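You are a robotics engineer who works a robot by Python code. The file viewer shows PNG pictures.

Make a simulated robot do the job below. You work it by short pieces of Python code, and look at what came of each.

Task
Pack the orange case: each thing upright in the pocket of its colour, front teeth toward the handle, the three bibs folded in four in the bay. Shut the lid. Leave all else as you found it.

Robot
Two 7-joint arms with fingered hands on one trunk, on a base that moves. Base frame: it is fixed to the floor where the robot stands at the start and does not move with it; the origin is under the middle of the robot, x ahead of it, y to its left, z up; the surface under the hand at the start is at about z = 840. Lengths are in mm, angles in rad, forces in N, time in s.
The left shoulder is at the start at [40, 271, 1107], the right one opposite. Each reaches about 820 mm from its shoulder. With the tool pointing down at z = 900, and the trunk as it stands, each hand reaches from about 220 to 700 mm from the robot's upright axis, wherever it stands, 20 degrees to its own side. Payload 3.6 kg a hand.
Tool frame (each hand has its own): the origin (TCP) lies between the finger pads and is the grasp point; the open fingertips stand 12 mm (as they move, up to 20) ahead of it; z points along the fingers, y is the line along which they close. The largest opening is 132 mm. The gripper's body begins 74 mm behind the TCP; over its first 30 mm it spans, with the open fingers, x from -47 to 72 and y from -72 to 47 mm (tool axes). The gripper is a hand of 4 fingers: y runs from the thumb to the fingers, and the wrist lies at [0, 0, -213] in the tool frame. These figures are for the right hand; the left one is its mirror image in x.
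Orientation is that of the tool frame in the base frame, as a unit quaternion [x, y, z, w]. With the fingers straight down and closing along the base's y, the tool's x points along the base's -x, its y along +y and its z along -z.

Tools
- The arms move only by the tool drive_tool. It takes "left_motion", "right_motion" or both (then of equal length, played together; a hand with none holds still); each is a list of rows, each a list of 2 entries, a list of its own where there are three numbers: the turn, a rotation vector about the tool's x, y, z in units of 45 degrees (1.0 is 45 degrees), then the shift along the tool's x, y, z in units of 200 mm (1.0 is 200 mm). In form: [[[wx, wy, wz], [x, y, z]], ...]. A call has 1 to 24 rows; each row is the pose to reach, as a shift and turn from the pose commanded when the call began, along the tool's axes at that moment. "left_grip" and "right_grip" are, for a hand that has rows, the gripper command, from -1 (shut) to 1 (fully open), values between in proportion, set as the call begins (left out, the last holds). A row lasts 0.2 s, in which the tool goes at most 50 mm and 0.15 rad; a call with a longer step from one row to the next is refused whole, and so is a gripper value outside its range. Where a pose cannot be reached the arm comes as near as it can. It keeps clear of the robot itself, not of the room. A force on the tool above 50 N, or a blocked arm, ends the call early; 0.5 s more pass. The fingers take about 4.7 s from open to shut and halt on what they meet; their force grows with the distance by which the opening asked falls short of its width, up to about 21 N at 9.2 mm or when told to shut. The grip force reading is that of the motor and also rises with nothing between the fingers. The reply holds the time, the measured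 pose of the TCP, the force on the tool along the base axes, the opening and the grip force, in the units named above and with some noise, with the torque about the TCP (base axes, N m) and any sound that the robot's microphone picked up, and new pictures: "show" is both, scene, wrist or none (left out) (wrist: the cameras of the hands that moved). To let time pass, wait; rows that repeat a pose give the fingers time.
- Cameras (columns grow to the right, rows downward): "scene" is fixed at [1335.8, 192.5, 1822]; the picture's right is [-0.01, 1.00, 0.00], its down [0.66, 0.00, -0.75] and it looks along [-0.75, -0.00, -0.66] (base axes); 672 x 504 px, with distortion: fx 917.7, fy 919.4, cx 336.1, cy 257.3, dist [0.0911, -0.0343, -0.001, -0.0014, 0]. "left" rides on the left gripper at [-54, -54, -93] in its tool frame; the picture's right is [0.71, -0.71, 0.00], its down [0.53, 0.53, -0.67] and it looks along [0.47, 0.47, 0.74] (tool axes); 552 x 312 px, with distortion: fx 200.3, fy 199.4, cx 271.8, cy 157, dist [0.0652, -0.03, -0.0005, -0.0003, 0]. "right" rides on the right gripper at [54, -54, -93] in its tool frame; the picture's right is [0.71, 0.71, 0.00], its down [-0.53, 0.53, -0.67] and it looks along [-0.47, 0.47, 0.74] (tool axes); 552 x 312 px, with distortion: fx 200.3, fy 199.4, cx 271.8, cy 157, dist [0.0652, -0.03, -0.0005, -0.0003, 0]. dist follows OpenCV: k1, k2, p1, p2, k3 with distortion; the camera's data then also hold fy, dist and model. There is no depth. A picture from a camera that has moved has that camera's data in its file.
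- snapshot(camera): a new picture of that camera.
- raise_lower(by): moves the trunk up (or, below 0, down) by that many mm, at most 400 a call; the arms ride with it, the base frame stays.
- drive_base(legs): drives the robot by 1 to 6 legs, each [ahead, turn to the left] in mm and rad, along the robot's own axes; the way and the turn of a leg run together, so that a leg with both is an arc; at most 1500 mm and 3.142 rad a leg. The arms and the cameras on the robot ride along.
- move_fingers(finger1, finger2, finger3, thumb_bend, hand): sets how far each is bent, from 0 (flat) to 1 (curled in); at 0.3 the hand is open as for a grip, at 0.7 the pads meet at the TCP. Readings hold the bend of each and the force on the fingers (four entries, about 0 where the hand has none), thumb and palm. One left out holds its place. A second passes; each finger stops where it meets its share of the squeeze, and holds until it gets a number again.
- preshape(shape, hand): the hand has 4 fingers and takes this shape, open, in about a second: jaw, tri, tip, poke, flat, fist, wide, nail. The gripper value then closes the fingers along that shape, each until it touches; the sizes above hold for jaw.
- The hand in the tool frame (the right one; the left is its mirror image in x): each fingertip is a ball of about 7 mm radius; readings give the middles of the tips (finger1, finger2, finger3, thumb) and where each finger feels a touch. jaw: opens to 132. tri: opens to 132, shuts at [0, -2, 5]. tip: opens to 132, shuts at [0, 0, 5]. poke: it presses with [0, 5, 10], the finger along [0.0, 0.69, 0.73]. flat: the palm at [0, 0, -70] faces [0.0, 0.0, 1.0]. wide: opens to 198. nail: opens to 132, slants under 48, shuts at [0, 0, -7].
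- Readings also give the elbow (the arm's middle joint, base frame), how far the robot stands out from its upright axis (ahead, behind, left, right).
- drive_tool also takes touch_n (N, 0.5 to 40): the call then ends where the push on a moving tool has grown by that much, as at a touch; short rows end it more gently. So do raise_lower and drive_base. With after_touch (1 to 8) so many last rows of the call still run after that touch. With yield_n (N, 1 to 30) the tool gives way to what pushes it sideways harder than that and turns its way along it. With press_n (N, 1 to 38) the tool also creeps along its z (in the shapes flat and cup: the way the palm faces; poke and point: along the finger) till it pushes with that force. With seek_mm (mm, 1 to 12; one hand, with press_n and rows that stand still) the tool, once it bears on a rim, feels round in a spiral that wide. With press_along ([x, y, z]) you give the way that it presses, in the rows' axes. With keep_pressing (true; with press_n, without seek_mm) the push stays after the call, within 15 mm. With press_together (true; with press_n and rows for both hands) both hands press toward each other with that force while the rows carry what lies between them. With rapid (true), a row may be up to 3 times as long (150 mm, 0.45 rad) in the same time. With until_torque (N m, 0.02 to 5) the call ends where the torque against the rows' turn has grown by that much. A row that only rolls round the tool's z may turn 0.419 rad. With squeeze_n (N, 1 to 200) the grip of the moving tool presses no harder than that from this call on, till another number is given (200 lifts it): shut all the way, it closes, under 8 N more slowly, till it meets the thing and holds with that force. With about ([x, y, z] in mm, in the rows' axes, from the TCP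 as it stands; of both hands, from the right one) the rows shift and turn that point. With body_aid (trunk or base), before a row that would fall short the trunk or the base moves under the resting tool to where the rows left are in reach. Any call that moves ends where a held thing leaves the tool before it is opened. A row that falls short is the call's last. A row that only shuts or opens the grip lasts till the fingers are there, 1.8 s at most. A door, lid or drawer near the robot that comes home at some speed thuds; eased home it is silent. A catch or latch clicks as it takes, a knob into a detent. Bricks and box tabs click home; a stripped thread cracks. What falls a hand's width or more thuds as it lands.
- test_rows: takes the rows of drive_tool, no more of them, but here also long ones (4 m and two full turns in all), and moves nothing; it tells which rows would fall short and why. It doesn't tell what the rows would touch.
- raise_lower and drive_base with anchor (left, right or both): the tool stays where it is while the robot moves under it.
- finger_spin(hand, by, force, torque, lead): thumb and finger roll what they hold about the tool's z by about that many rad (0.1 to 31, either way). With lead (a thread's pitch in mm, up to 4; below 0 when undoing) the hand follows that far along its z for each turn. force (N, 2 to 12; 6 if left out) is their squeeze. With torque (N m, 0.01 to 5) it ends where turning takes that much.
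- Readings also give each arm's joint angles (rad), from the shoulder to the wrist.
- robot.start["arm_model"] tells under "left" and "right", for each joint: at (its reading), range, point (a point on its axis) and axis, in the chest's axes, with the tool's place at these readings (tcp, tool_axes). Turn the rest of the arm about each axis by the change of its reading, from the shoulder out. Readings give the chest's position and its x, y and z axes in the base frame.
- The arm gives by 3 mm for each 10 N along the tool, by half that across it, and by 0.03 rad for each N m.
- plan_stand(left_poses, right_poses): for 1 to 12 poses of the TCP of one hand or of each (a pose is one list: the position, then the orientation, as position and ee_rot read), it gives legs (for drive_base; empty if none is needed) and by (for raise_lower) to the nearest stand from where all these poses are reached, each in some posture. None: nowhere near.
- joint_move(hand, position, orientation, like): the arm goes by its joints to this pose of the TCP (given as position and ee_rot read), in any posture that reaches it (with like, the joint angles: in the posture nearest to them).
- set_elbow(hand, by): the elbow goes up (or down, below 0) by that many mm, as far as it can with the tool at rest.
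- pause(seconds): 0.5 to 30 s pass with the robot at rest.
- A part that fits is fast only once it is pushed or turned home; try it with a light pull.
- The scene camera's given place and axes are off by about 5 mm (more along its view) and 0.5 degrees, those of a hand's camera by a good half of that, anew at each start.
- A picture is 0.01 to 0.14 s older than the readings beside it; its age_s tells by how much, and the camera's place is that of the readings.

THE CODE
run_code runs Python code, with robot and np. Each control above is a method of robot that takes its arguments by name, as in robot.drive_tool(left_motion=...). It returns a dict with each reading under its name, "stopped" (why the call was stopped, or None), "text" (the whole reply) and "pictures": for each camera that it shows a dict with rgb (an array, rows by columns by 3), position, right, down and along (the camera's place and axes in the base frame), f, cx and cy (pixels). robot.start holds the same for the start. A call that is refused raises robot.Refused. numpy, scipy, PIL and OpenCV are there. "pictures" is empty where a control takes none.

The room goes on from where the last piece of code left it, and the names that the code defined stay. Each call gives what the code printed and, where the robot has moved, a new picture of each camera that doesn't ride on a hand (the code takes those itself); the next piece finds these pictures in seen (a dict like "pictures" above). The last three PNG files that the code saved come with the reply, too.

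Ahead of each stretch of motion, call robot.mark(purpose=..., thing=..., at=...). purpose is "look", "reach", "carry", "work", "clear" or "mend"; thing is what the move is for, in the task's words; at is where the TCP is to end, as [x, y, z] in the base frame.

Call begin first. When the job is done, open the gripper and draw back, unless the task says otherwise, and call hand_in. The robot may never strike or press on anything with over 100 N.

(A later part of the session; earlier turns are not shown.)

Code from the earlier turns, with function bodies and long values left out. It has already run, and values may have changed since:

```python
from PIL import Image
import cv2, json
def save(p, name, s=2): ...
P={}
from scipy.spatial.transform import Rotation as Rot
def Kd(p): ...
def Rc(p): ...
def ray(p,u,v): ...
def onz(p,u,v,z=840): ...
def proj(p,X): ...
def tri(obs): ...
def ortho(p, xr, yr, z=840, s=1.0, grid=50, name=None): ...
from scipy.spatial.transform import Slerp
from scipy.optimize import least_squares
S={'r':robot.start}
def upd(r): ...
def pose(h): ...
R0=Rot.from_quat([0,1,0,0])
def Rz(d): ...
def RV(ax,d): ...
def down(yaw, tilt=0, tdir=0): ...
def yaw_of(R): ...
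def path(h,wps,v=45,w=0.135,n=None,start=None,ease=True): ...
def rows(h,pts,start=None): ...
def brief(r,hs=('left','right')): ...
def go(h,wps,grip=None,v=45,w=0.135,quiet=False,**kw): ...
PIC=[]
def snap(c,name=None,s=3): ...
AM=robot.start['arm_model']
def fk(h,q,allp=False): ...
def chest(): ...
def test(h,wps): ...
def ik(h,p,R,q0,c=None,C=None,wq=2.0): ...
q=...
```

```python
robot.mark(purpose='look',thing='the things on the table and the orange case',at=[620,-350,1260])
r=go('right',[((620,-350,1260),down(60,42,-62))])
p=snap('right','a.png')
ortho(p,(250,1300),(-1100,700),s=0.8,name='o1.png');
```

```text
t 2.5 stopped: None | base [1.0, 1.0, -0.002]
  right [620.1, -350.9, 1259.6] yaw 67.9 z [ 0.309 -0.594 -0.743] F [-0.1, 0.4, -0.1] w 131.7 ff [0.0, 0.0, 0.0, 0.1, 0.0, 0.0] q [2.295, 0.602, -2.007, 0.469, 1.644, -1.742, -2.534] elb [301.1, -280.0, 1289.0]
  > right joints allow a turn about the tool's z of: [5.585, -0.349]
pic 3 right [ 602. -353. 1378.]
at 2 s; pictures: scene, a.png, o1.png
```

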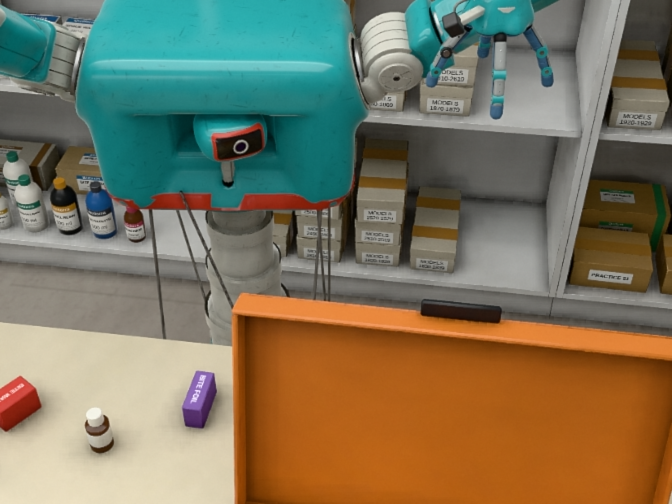

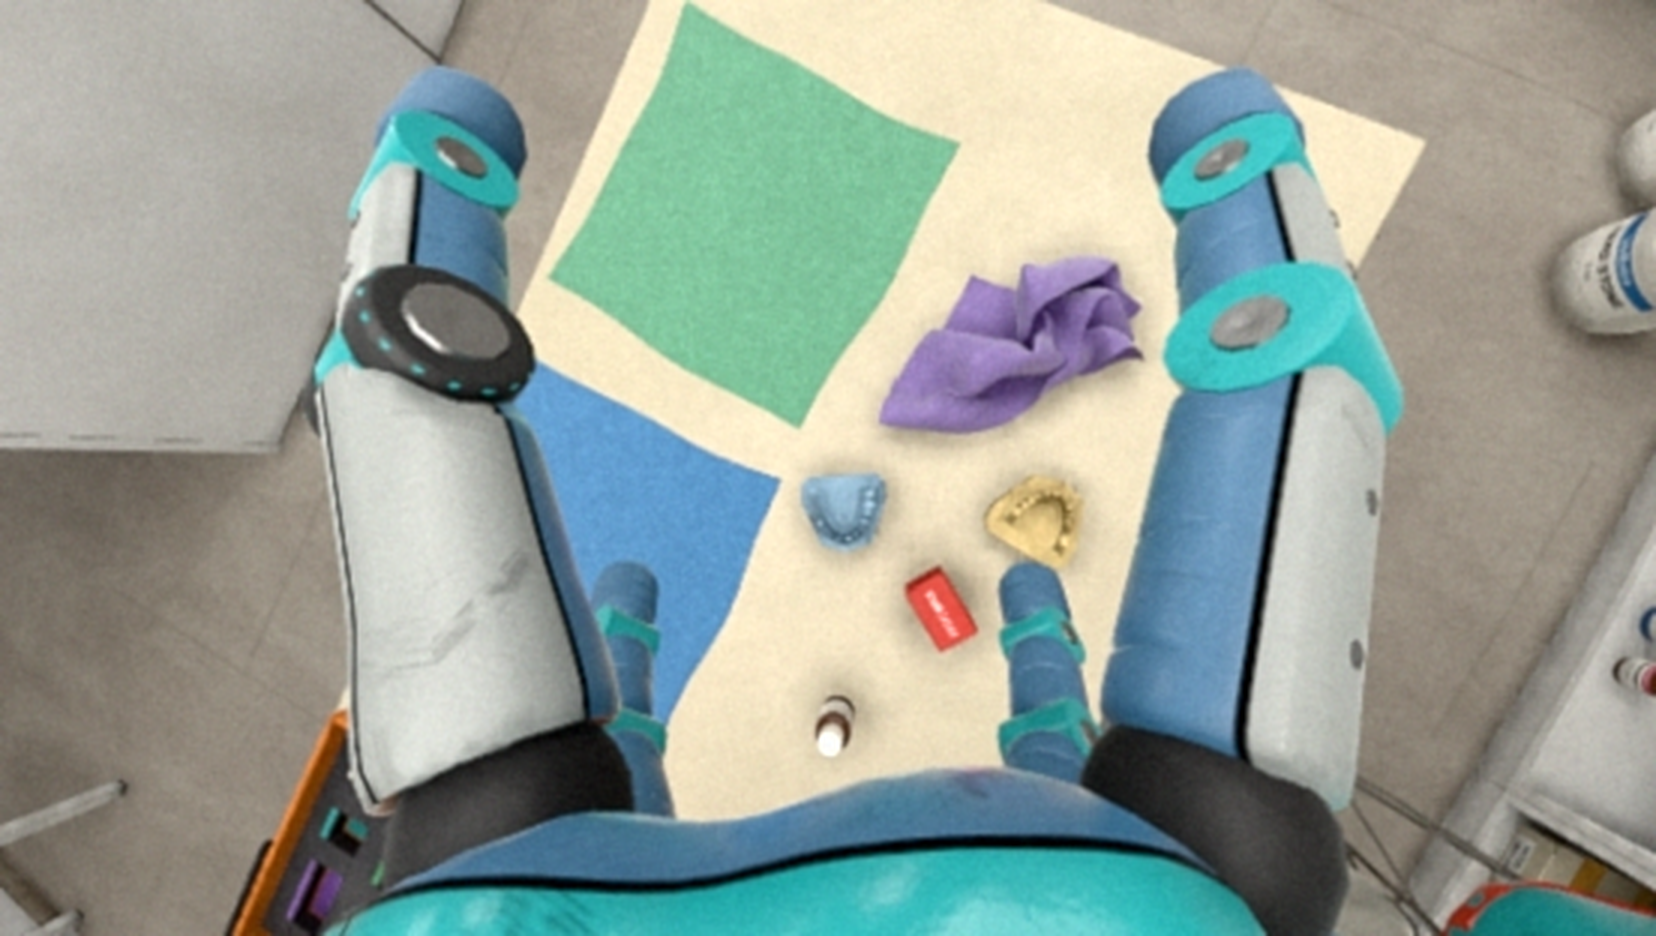

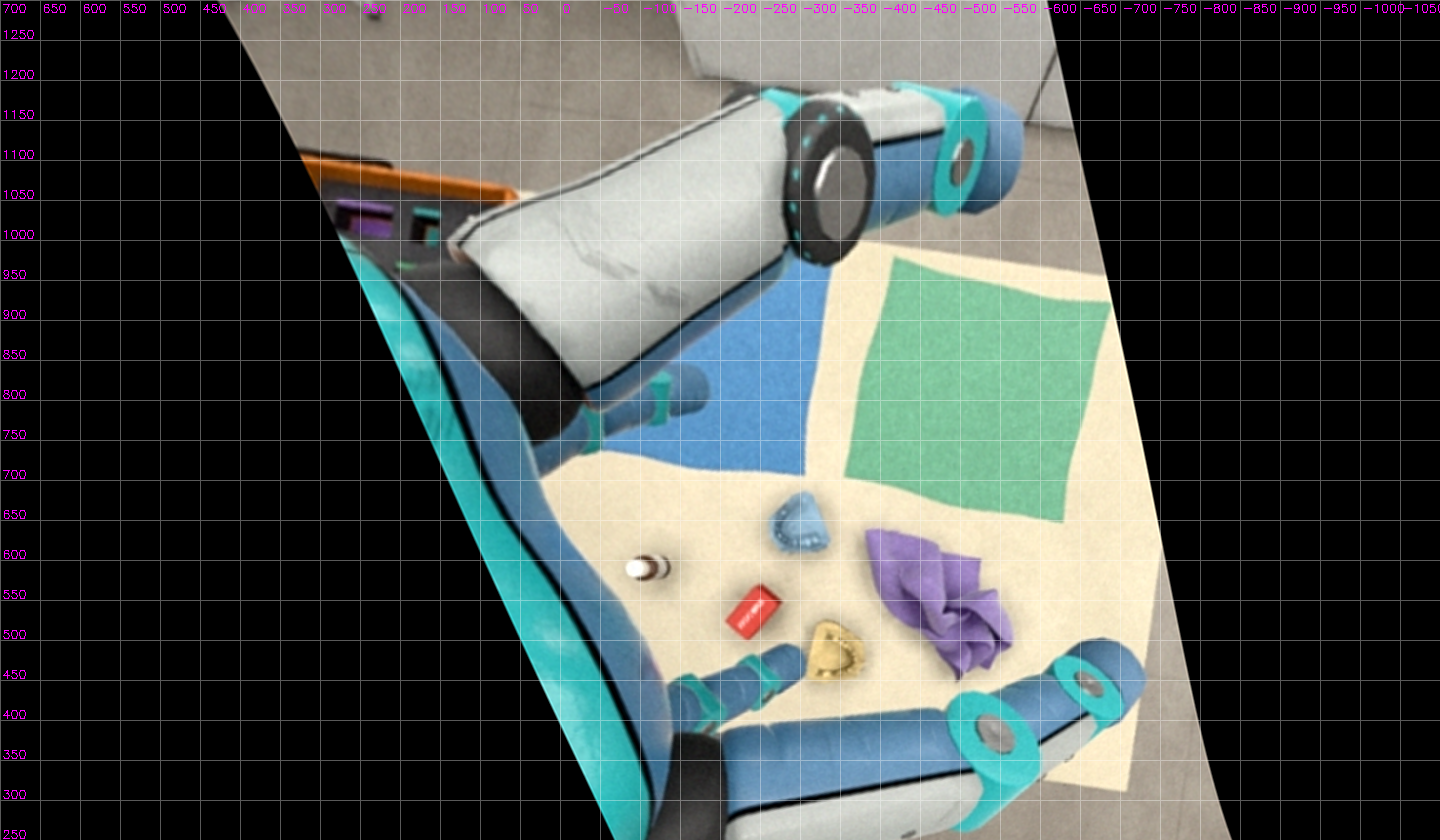

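```python
r=upd(robot.pause(seconds=0.5)) if False else S['r']
brief(S['r'])
p=PIC[3]
ortho(p,(-1200,3300),(-2700,2500),z=0,s=0.22,grid=250,name='o1.png');
ortho(p,(-1200,3300),(-2700,2500),z=840,s=0.22,grid=250,name='o2.png');
for uv in [(278,452),(0,448),(440,62),(365,0),(122,787),(75,920),(1424,141),(650,0)]:
    print(uv,np.round(onz(p,uv[0]/3,uv[1]/3,0)),np.round(onz(p,uv[0]/3,uv[1]/3,840)))
```

```text
t 2.5 stopped: None | base [1.0, 1.0, -0.002]
  left [301.1, 380.3, 1211.4] yaw 0.5 z [ 0.    -0.006 -1.   ] F [0.3, 0.2, 0.0] w 131.7 ff [0.0, 0.0, 0.1, 0.0, 0.1, 0.1] q [2.916, 1.607, -2.128, 1.768, -0.815, 2.007, -0.88] elb [91.1, 522.9, 1286.0]
  right [620.1, -350.9, 1259.6] yaw 67.9 z [ 0.309 -0.594 -0.743] F [-0.1, 0.4, -0.1] w 131.7 ff [0.0, 0.0, 0.0, 0.1, 0.0, 0.0] q [2.295, 0.602, -2.007, 0.469, 1.644, -1.742, -2.534] elb [301.1, -280.0, 1289.0]
  > right joints allow a turn about the tool's z of: [5.585, -0.349]
(278, 452) [2139.  118.    0.] [1202. -169.  840.]
(0, 448) [3027.  394.    0.] [1549.  -61.  840.]
(440, 62) [1987. -938.    0.] [1143. -581.  840.]
(365, 0) [ 2233. -1036.     0.] [1239. -620.  840.]
(122, 787) [2338. 1146.    0.] [1280.  232.  840.]
(75, 920) [2417. 1614.    0.] [1311.  415.  840.]
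(1424, 141) [ -143. -1259.     0.] [ 311. -707.  840.]
(650, 0) [ 1504. -1196.     0.] [ 954. -682.  840.]
at 2 s; pictures: o1.png, o2.png
```

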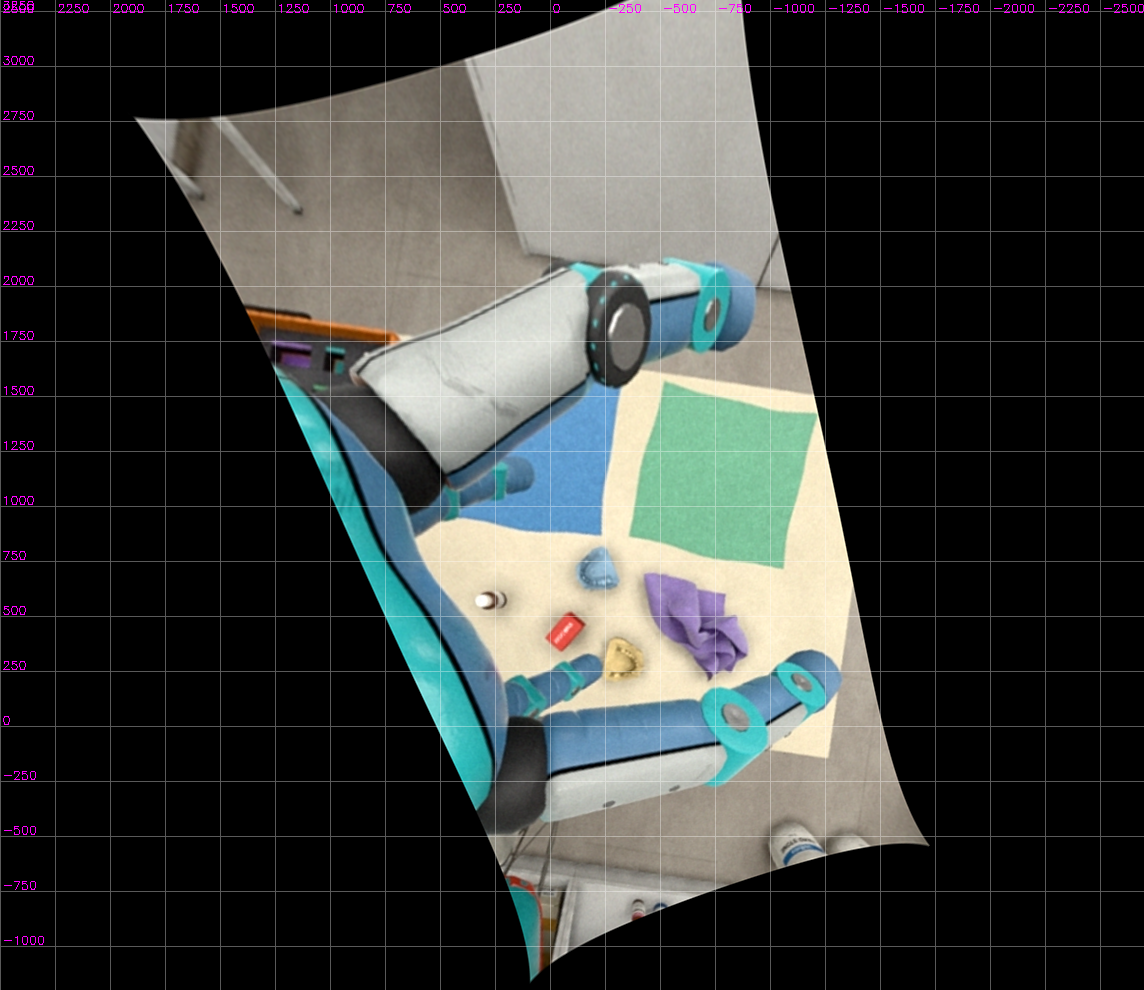

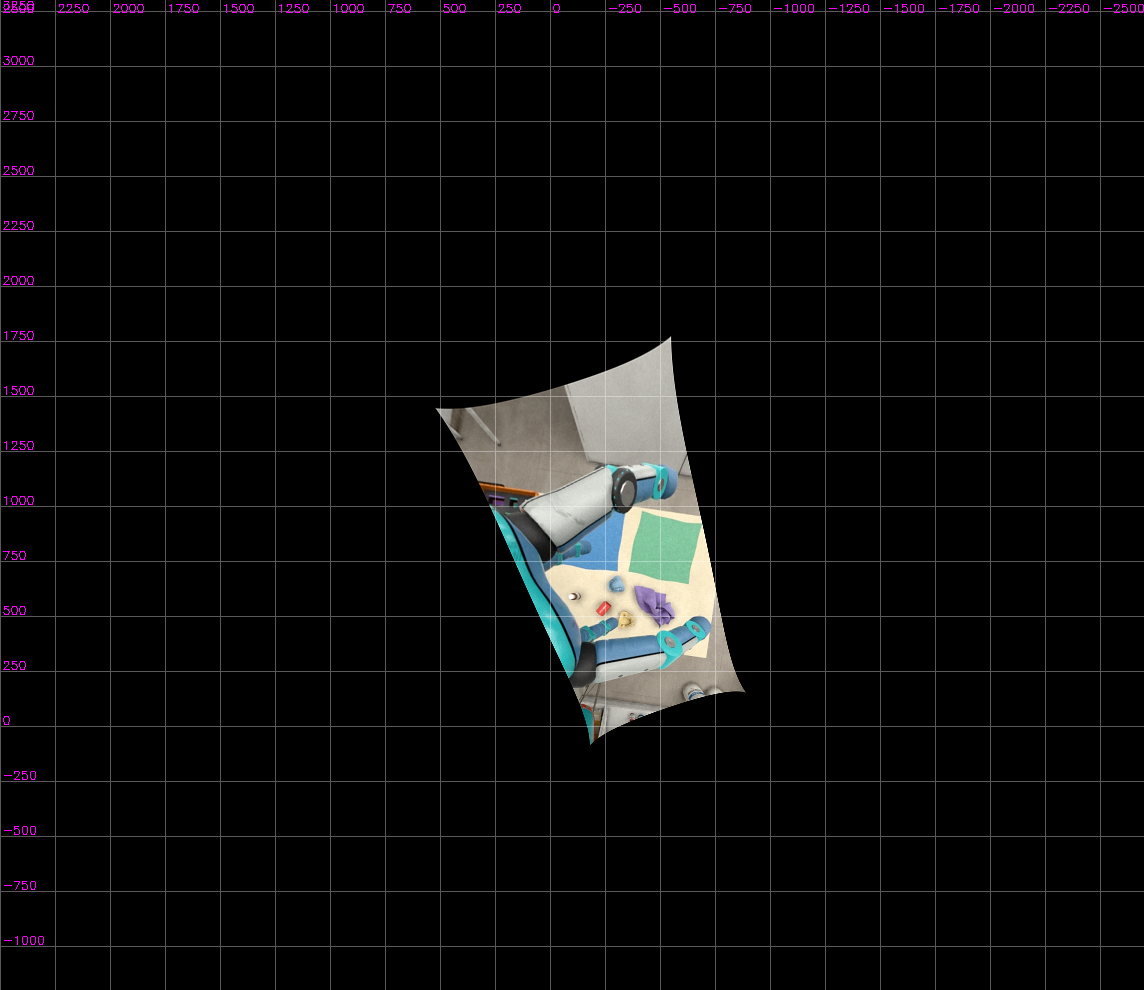

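```python
for x in [620,660,700,740,780,820,880]:
    print(x,end=' '); test('right',[((x,-271,870),down(0))])
for x in [700,800,900]:
    print(robot.plan_stand(right_poses=[[x,-271,870,0,1,0,0]])['text'])
def crop(p,box,s,name):
    im=Image.fromarray(p['rgb']).crop(box); im=im.resize((int(im.width*s),int(im.height*s)),Image.BICUBIC); im.save(name)
crop(PIC[1],(90,0,240,80),7,'a.png')
crop(PIC[2],(270,0,400,170),5,'b.png')
```

```text
620 every row is in reach
660 every row is in reach
700 right hand would fall short: row 1 (row 1: the arm is stretched; short by 281.0 mm and 0.873 rad; no clear posture reaches the last pose from here; it does with the base 100.0 mm ahead and 0.0 to the left; it does with the tool turned by [0.0, -0.524, 0.0] rad about the base axes; with body_aid the robot looks for a place from which the rows are in reach)
740 right hand would fall short: row 1 (row 1: the arm is stretched; short by 357.0 mm and 1.082 rad; no clear posture reaches the last pose from here; it does with the base 200.0 mm ahead and 0.0 to the left; with body_aid the robot looks for a place from which the rows are in reach)
780 right hand would fall short: row 1 (row 1: the arm is stretched; short by 391.0 mm and 1.152 rad; no clear posture reaches the last pose from here; it does with the base 200.0 mm ahead and 0.0 to the left; with body_aid the robot looks for a place from which the rows are in reach)
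820 right hand would fall short: row 1 (row 1: the arm is stretched; short by 417.0 mm and 1.187 rad; no clear posture reaches the last pose from here; it does with the base 200.0 mm ahead and 0.0 to the left and the trunk moved by -150.0; with body_aid the robot looks for a place from which the rows are in reach)
880 right hand would fall short: row 1 (row 1: the arm is stretched; short by 454.0 mm and 1.204 rad; no clear posture reaches the last pose from here; it does with the base 300.0 mm ahead and 0.0 to the left; with body_aid the robot looks for a place from which the rows are in reach)
legs: [[225.0, 0.0]]
by: 0.0
legs: [[300.0, 0.0]]
by: 0.0
legs: [[300.0, 0.0], [0.0, 0.262]]
by: 0.0
at 2 s; pictures: scene, a.png, b.png
```

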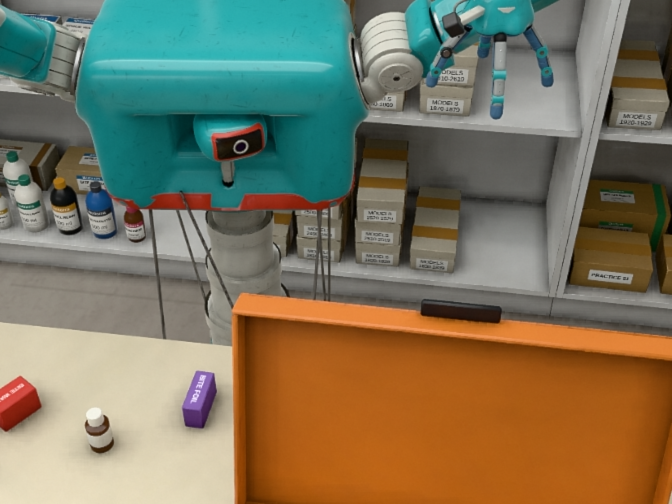

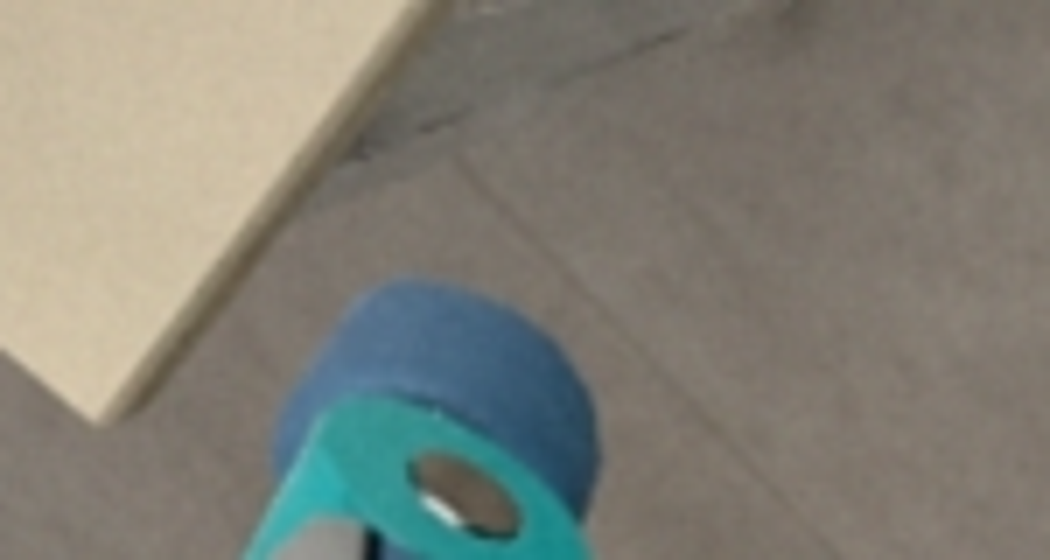

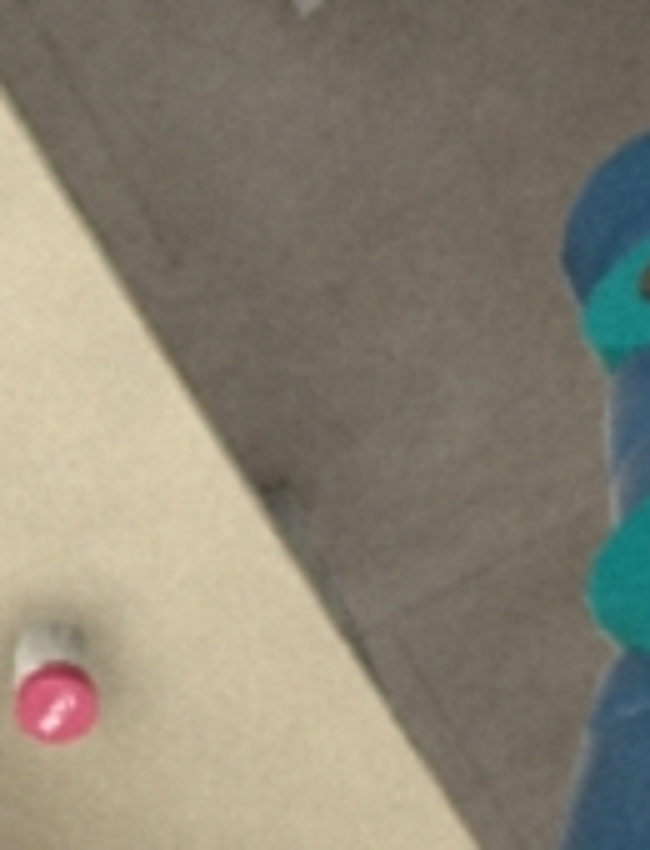

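```python
PSI=-7.9
def T(u,v,z=840):
    c,s=np.cos(np.radians(PSI)),np.sin(np.radians(PSI)); return np.array([c*u-s*v,s*u+c*v,z],float)
def UV(X):
    c,s=np.cos(np.radians(PSI)),np.sin(np.radians(PSI)); X=np.array(X,float); return np.array([c*X[0]+s*X[1],-s*X[0]+c*X[1],X[2] if len(X)>2 else 0])
def orthoT(p,ur,vr,z=840,s=1.0,grid=50,name=None):
    q=dict(p); q['position']=UV(p['position'])
    for k in ['right','down','along']: q[k]=UV(p[k])
    return ortho(q,ur,vr,z,s,grid,name)
test('right',[((715,-110,1200),down(37,42,-30))])
robot.mark(purpose='look',thing='the pockets of the orange case',at=[715,-110,1200])
r=go('right',[((715,-110,1200),down(37,42,-30))])
p=snap('right','a.png')
orthoT(p,(400,1100),(-200,800),z=880,s=1.3,name='o1.png');
```

```text
right hand would fall short: row 1 (row 1: the arm is stretched; short by 200.0 mm and 0.489 rad; the last pose is in reach with the trunk moved by 200.0 mm; with body_aid the robot looks for a place from which the rows are in reach)
t 4.0 stopped: None | base [1.0, 1.0, -0.002]
  right [640.6, -289.3, 1245.3] yaw 59.8 z [ 0.382 -0.522 -0.763] F [0.3, 0.0, -0.2] w 131.7 ff [0.0, 0.0, 0.0, 0.0, 0.1, 0.0] q [2.257, 0.428, -2.028, 0.253, 1.752, -1.703, -2.435] elb [312.9, -231.2, 1266.0]
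  > right hand out of reach, approached as far as the arm can: row 2 (row 2: the arm is stretched; short by 23.0 mm and 0.052 rad)
  > right joints allow a turn about the tool's z of: [5.411, -0.524]
pic 4 right [ 609. -303. 1360.]
at 4 s; pictures: scene, a.png, o1.png
```

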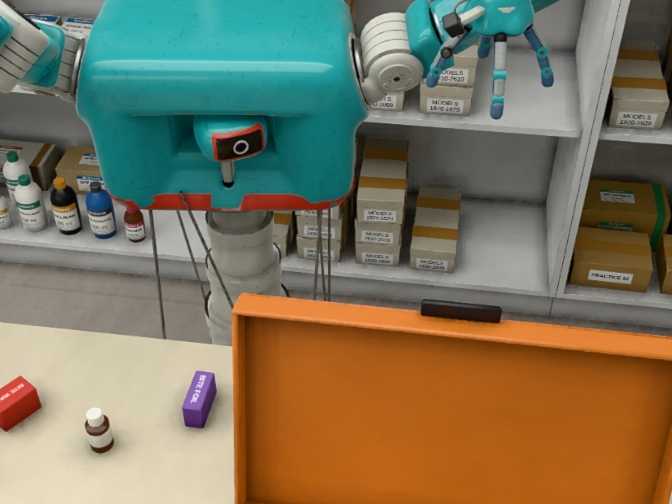

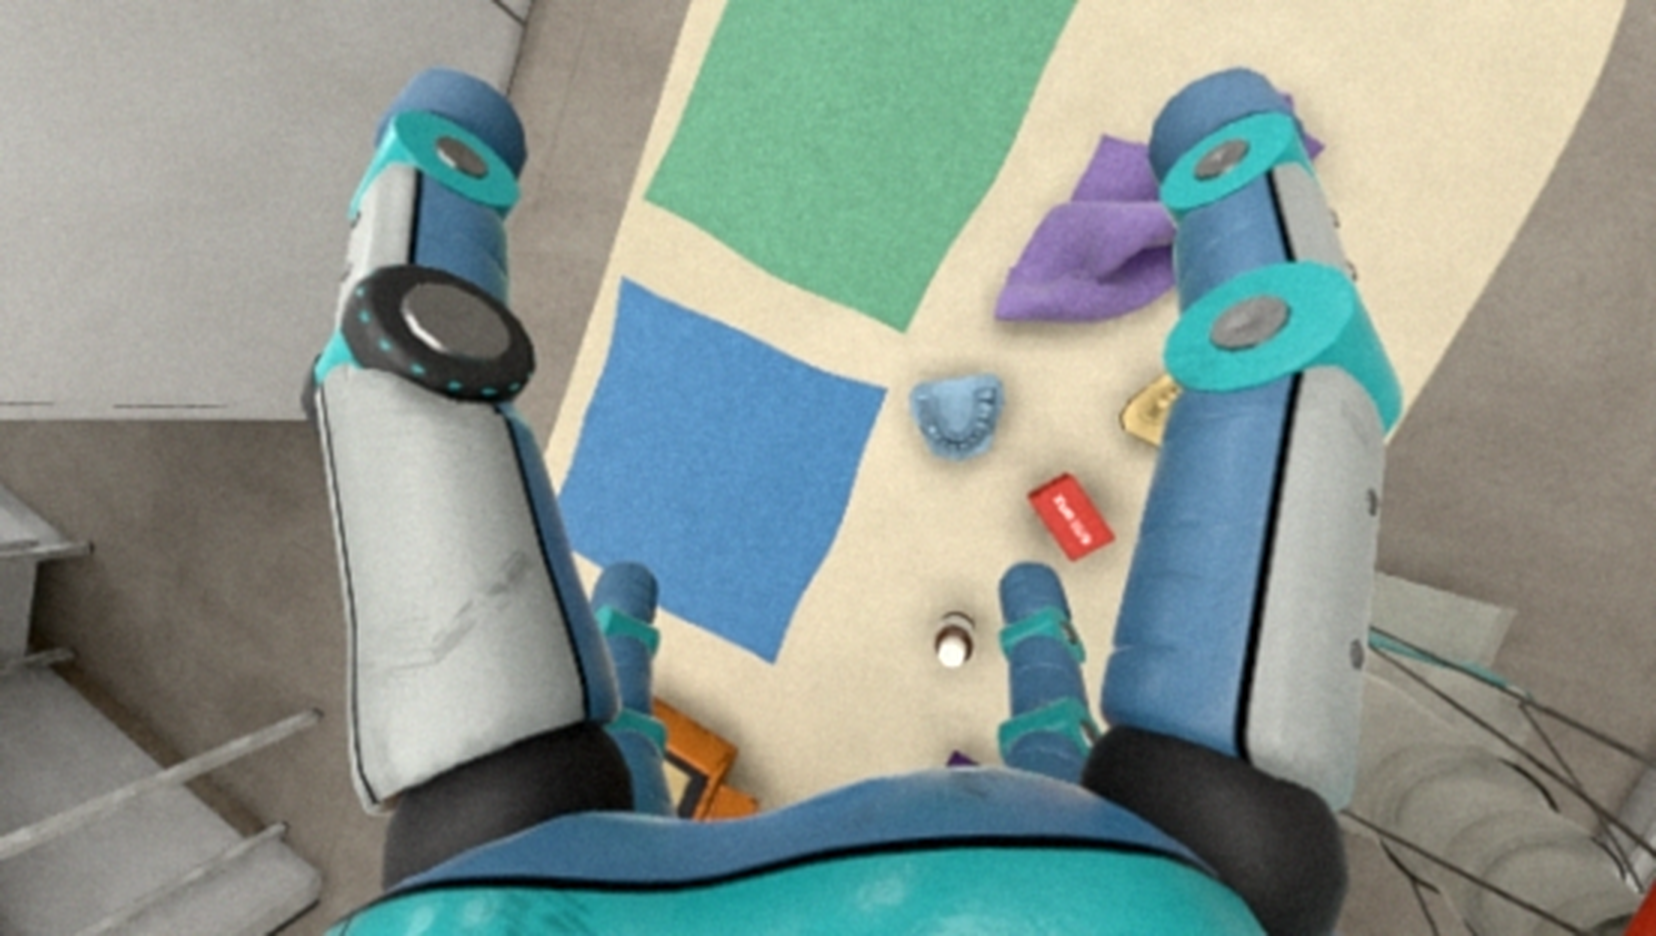

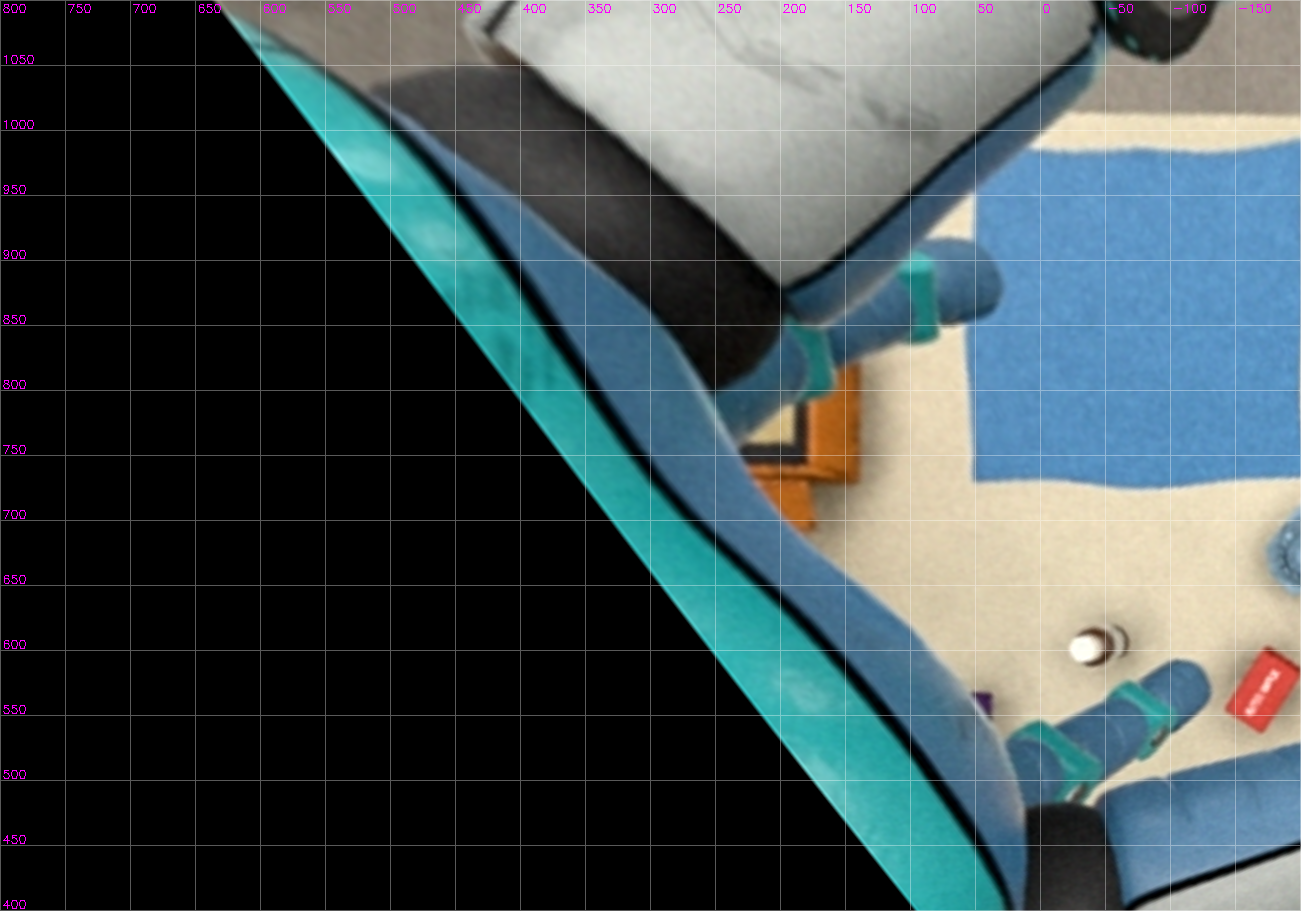

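```python
def check(**a):
    t=robot.test_rows(**a)['text']
    if 'every row is in reach' not in t.split('\n')[0] or 'fall short' in t: raise RuntimeError(t.split('fingertips')[0])
def go(h,wps,grip=None,v=45,w=0.135,quiet=False,chk=True,**kw):
    pts=path(h,wps,v,w); r=None
    if chk:
        idx=np.unique(np.linspace(0,len(pts)-1,min(24,len(pts))).round().astype(int))
        check(**{h+'_motion':rows(h,[pts[i] for i in idx])})
    k=int(np.ceil(len(pts)/24)); 
    for ch in np.array_split(np.arange(len(pts)),k):
        a={h+'_motion':rows(h,[pts[i] for i in ch])}
        if grip is not None: a[h+'_grip']=grip
        r=upd(robot.drive_tool(**a,**kw))
        if r['stopped']: break
    if not quiet: brief(r,(h,))
    return r
robot.mark(purpose='look',thing='the pockets of the orange case',at=[740,-80,1200])
r=upd(robot.drive_base(legs=[[115,0.26]])); brief(r)
r=go('right',[((740,-80,1200),down(30,25,-20))])
p=snap('right','a.png')
orthoT(p,(400,1100),(-200,800),z=880,s=1.3,name='o1.png');
```

```text
t 5.9 stopped: None | base [113.3, 6.4, 0.252]
  left [308.1, 449.5, 1211.7] yaw 14.9 z [ 0.001 -0.004 -1.   ] F [0.2, 0.4, -0.4] w 131.7 ff [0.0, 0.0, 0.0, 0.1, 0.1, 0.0] q [2.915, 1.606, -2.126, 1.765, -0.815, 2.009, -0.88] elb [69.2, 534.8, 1285.9]
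  right [804.8, -113.4, 1245.5] yaw 74.4 z [ 0.5   -0.407 -0.764] F [0.1, 0.0, 0.1] w 131.7 ff [0.1, 0.0, 0.0, 0.1, 0.1, 0.0] q [2.257, 0.429, -2.035, 0.255, 1.761, -1.702, -2.435] elb [472.9, -138.9, 1266.1]
t 8.2 stopped: None | base [113.2, 6.4, 0.254]
  right [740.8, -80.6, 1199.5] yaw 27.1 z [ 0.397 -0.148 -0.906] F [-0.1, 0.0, -0.2] w 131.7 ff [0.0, 0.0, 0.0, 0.0, 0.0, 0.0] q [2.379, 0.789, -1.927, 1.011, 1.972, -1.604, -1.292] elb [457.1, -245.1, 1316.2]
  > right joints allow a turn about the tool's z of: [4.363, -1.745]
pic 5 right [ 684. -140. 1286.]
at 8 s; pictures: scene, a.png, o1.png
```

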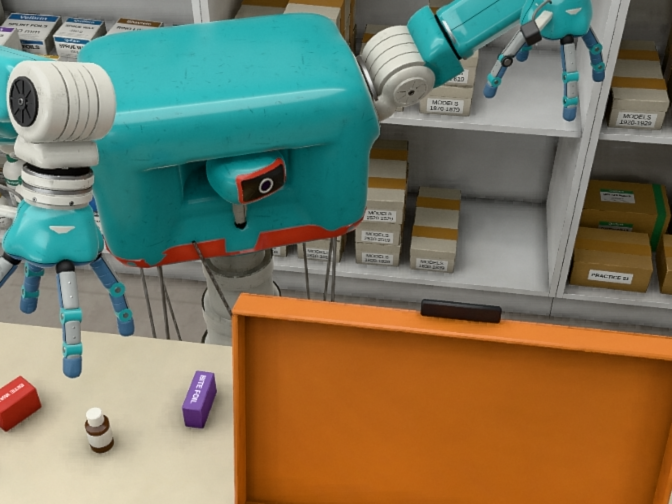

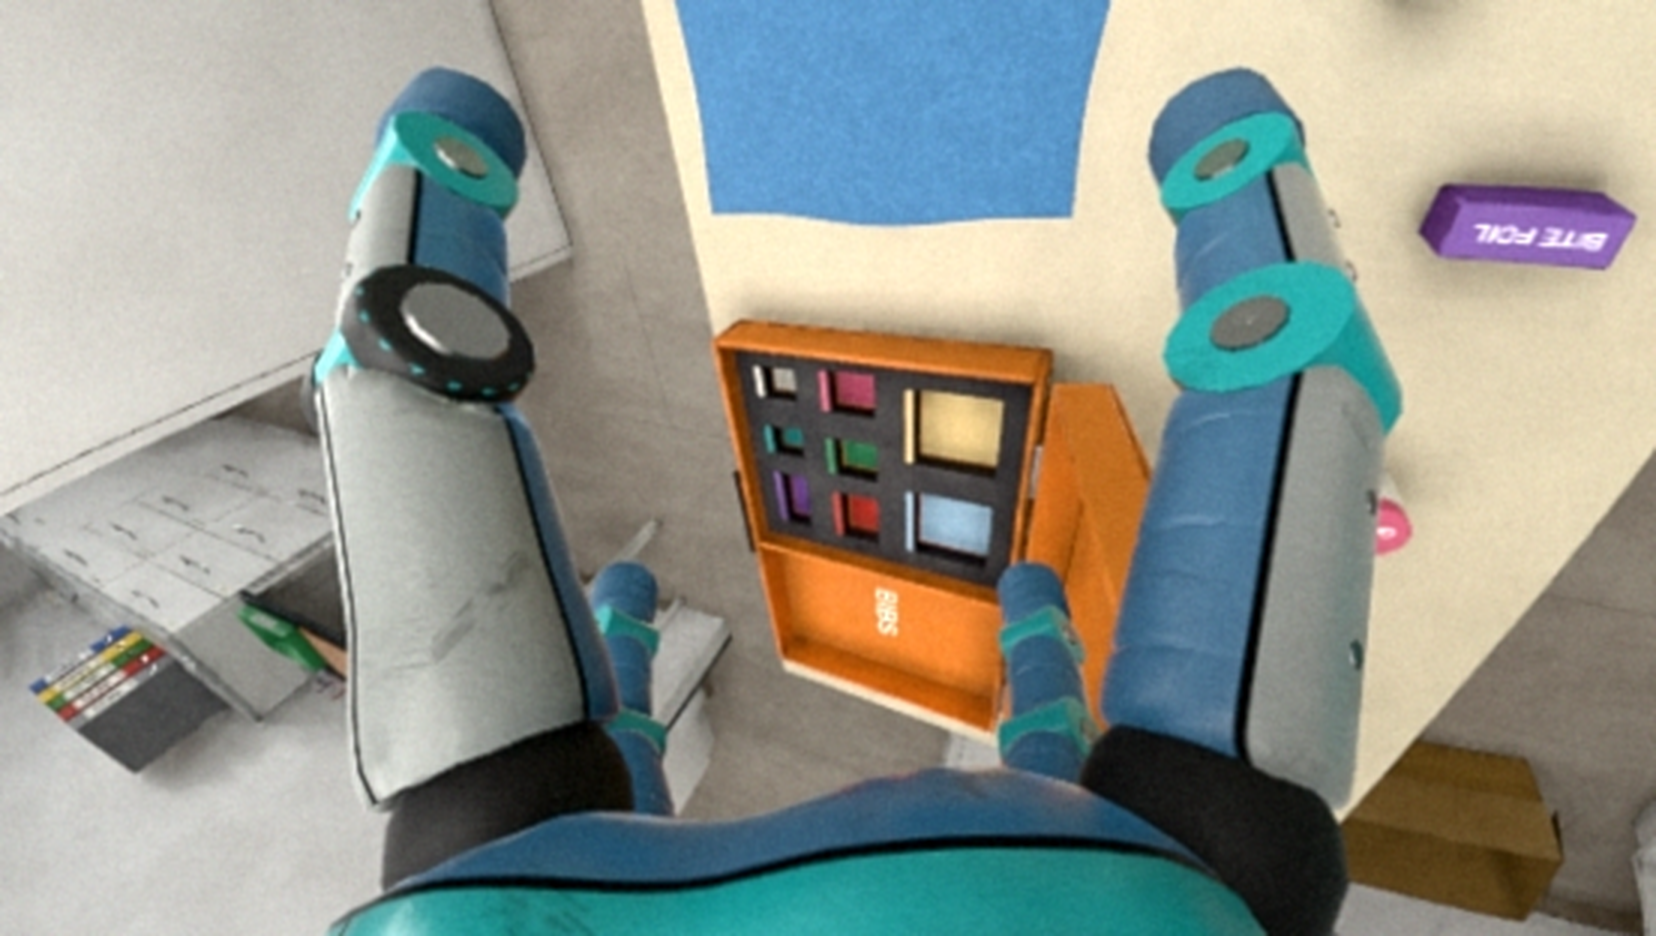

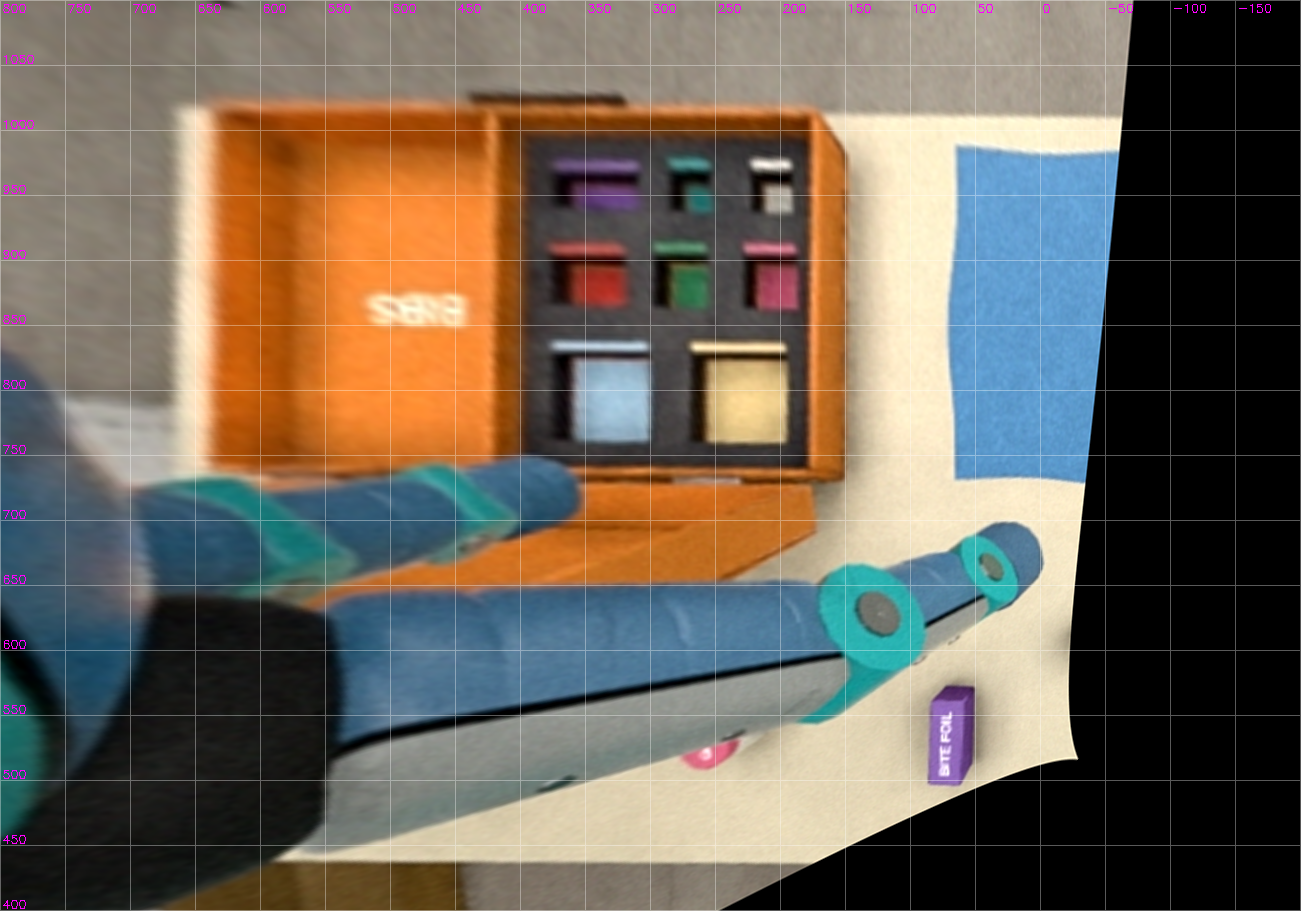

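```python
def zoom(p,box,s,name,step=10,marks=None):
    x0,y0,x1,y1=box
    M=np.array([[s,0,-x0*s],[0,s,-y0*s]],float)
    im=cv2.warpAffine(p['rgb'],M,(int((x1-x0)*s),int((y1-y0)*s)),flags=cv2.INTER_CUBIC)
    for x in range(int(np.ceil(x0/step))*step,x1,step):
        c=int((x-x0)*s); cv2.line(im,(c,0),(c,8),(255,0,255),1); cv2.putText(im,str(x),(c+2,18),0,0.4,(255,0,255),1)
    for y in range(int(np.ceil(y0/step))*step,y1,step):
        c=int((y-y0)*s); cv2.line(im,(0,c),(8,c),(255,0,255),1); cv2.putText(im,str(y),(10,c+4),0,0.4,(255,0,255),1)
    if marks is not None:
        for m in marks:
            uv=(proj(p,m)-[x0,y0])*s
            if len(uv)==1: cv2.circle(im,tuple(int(round(a)) for a in uv[0]),3,(0,255,0),1,cv2.LINE_AA)
            else: cv2.polylines(im,[np.round(uv*16).astype(np.int32)],False,(0,255,0),1,cv2.LINE_AA,4)
    if name: Image.fromarray(im).save(name)
    return im
zoom(PIC[5],(225,95,395,255),6,'a.png')
zoom(PIC[2],(175,45,345,285),5,'b.png')
zoom(PIC[0],(170,280,330,504),5,'c.png');
```

```text
at 8 s; pictures: a.png, b.png, c.png
```

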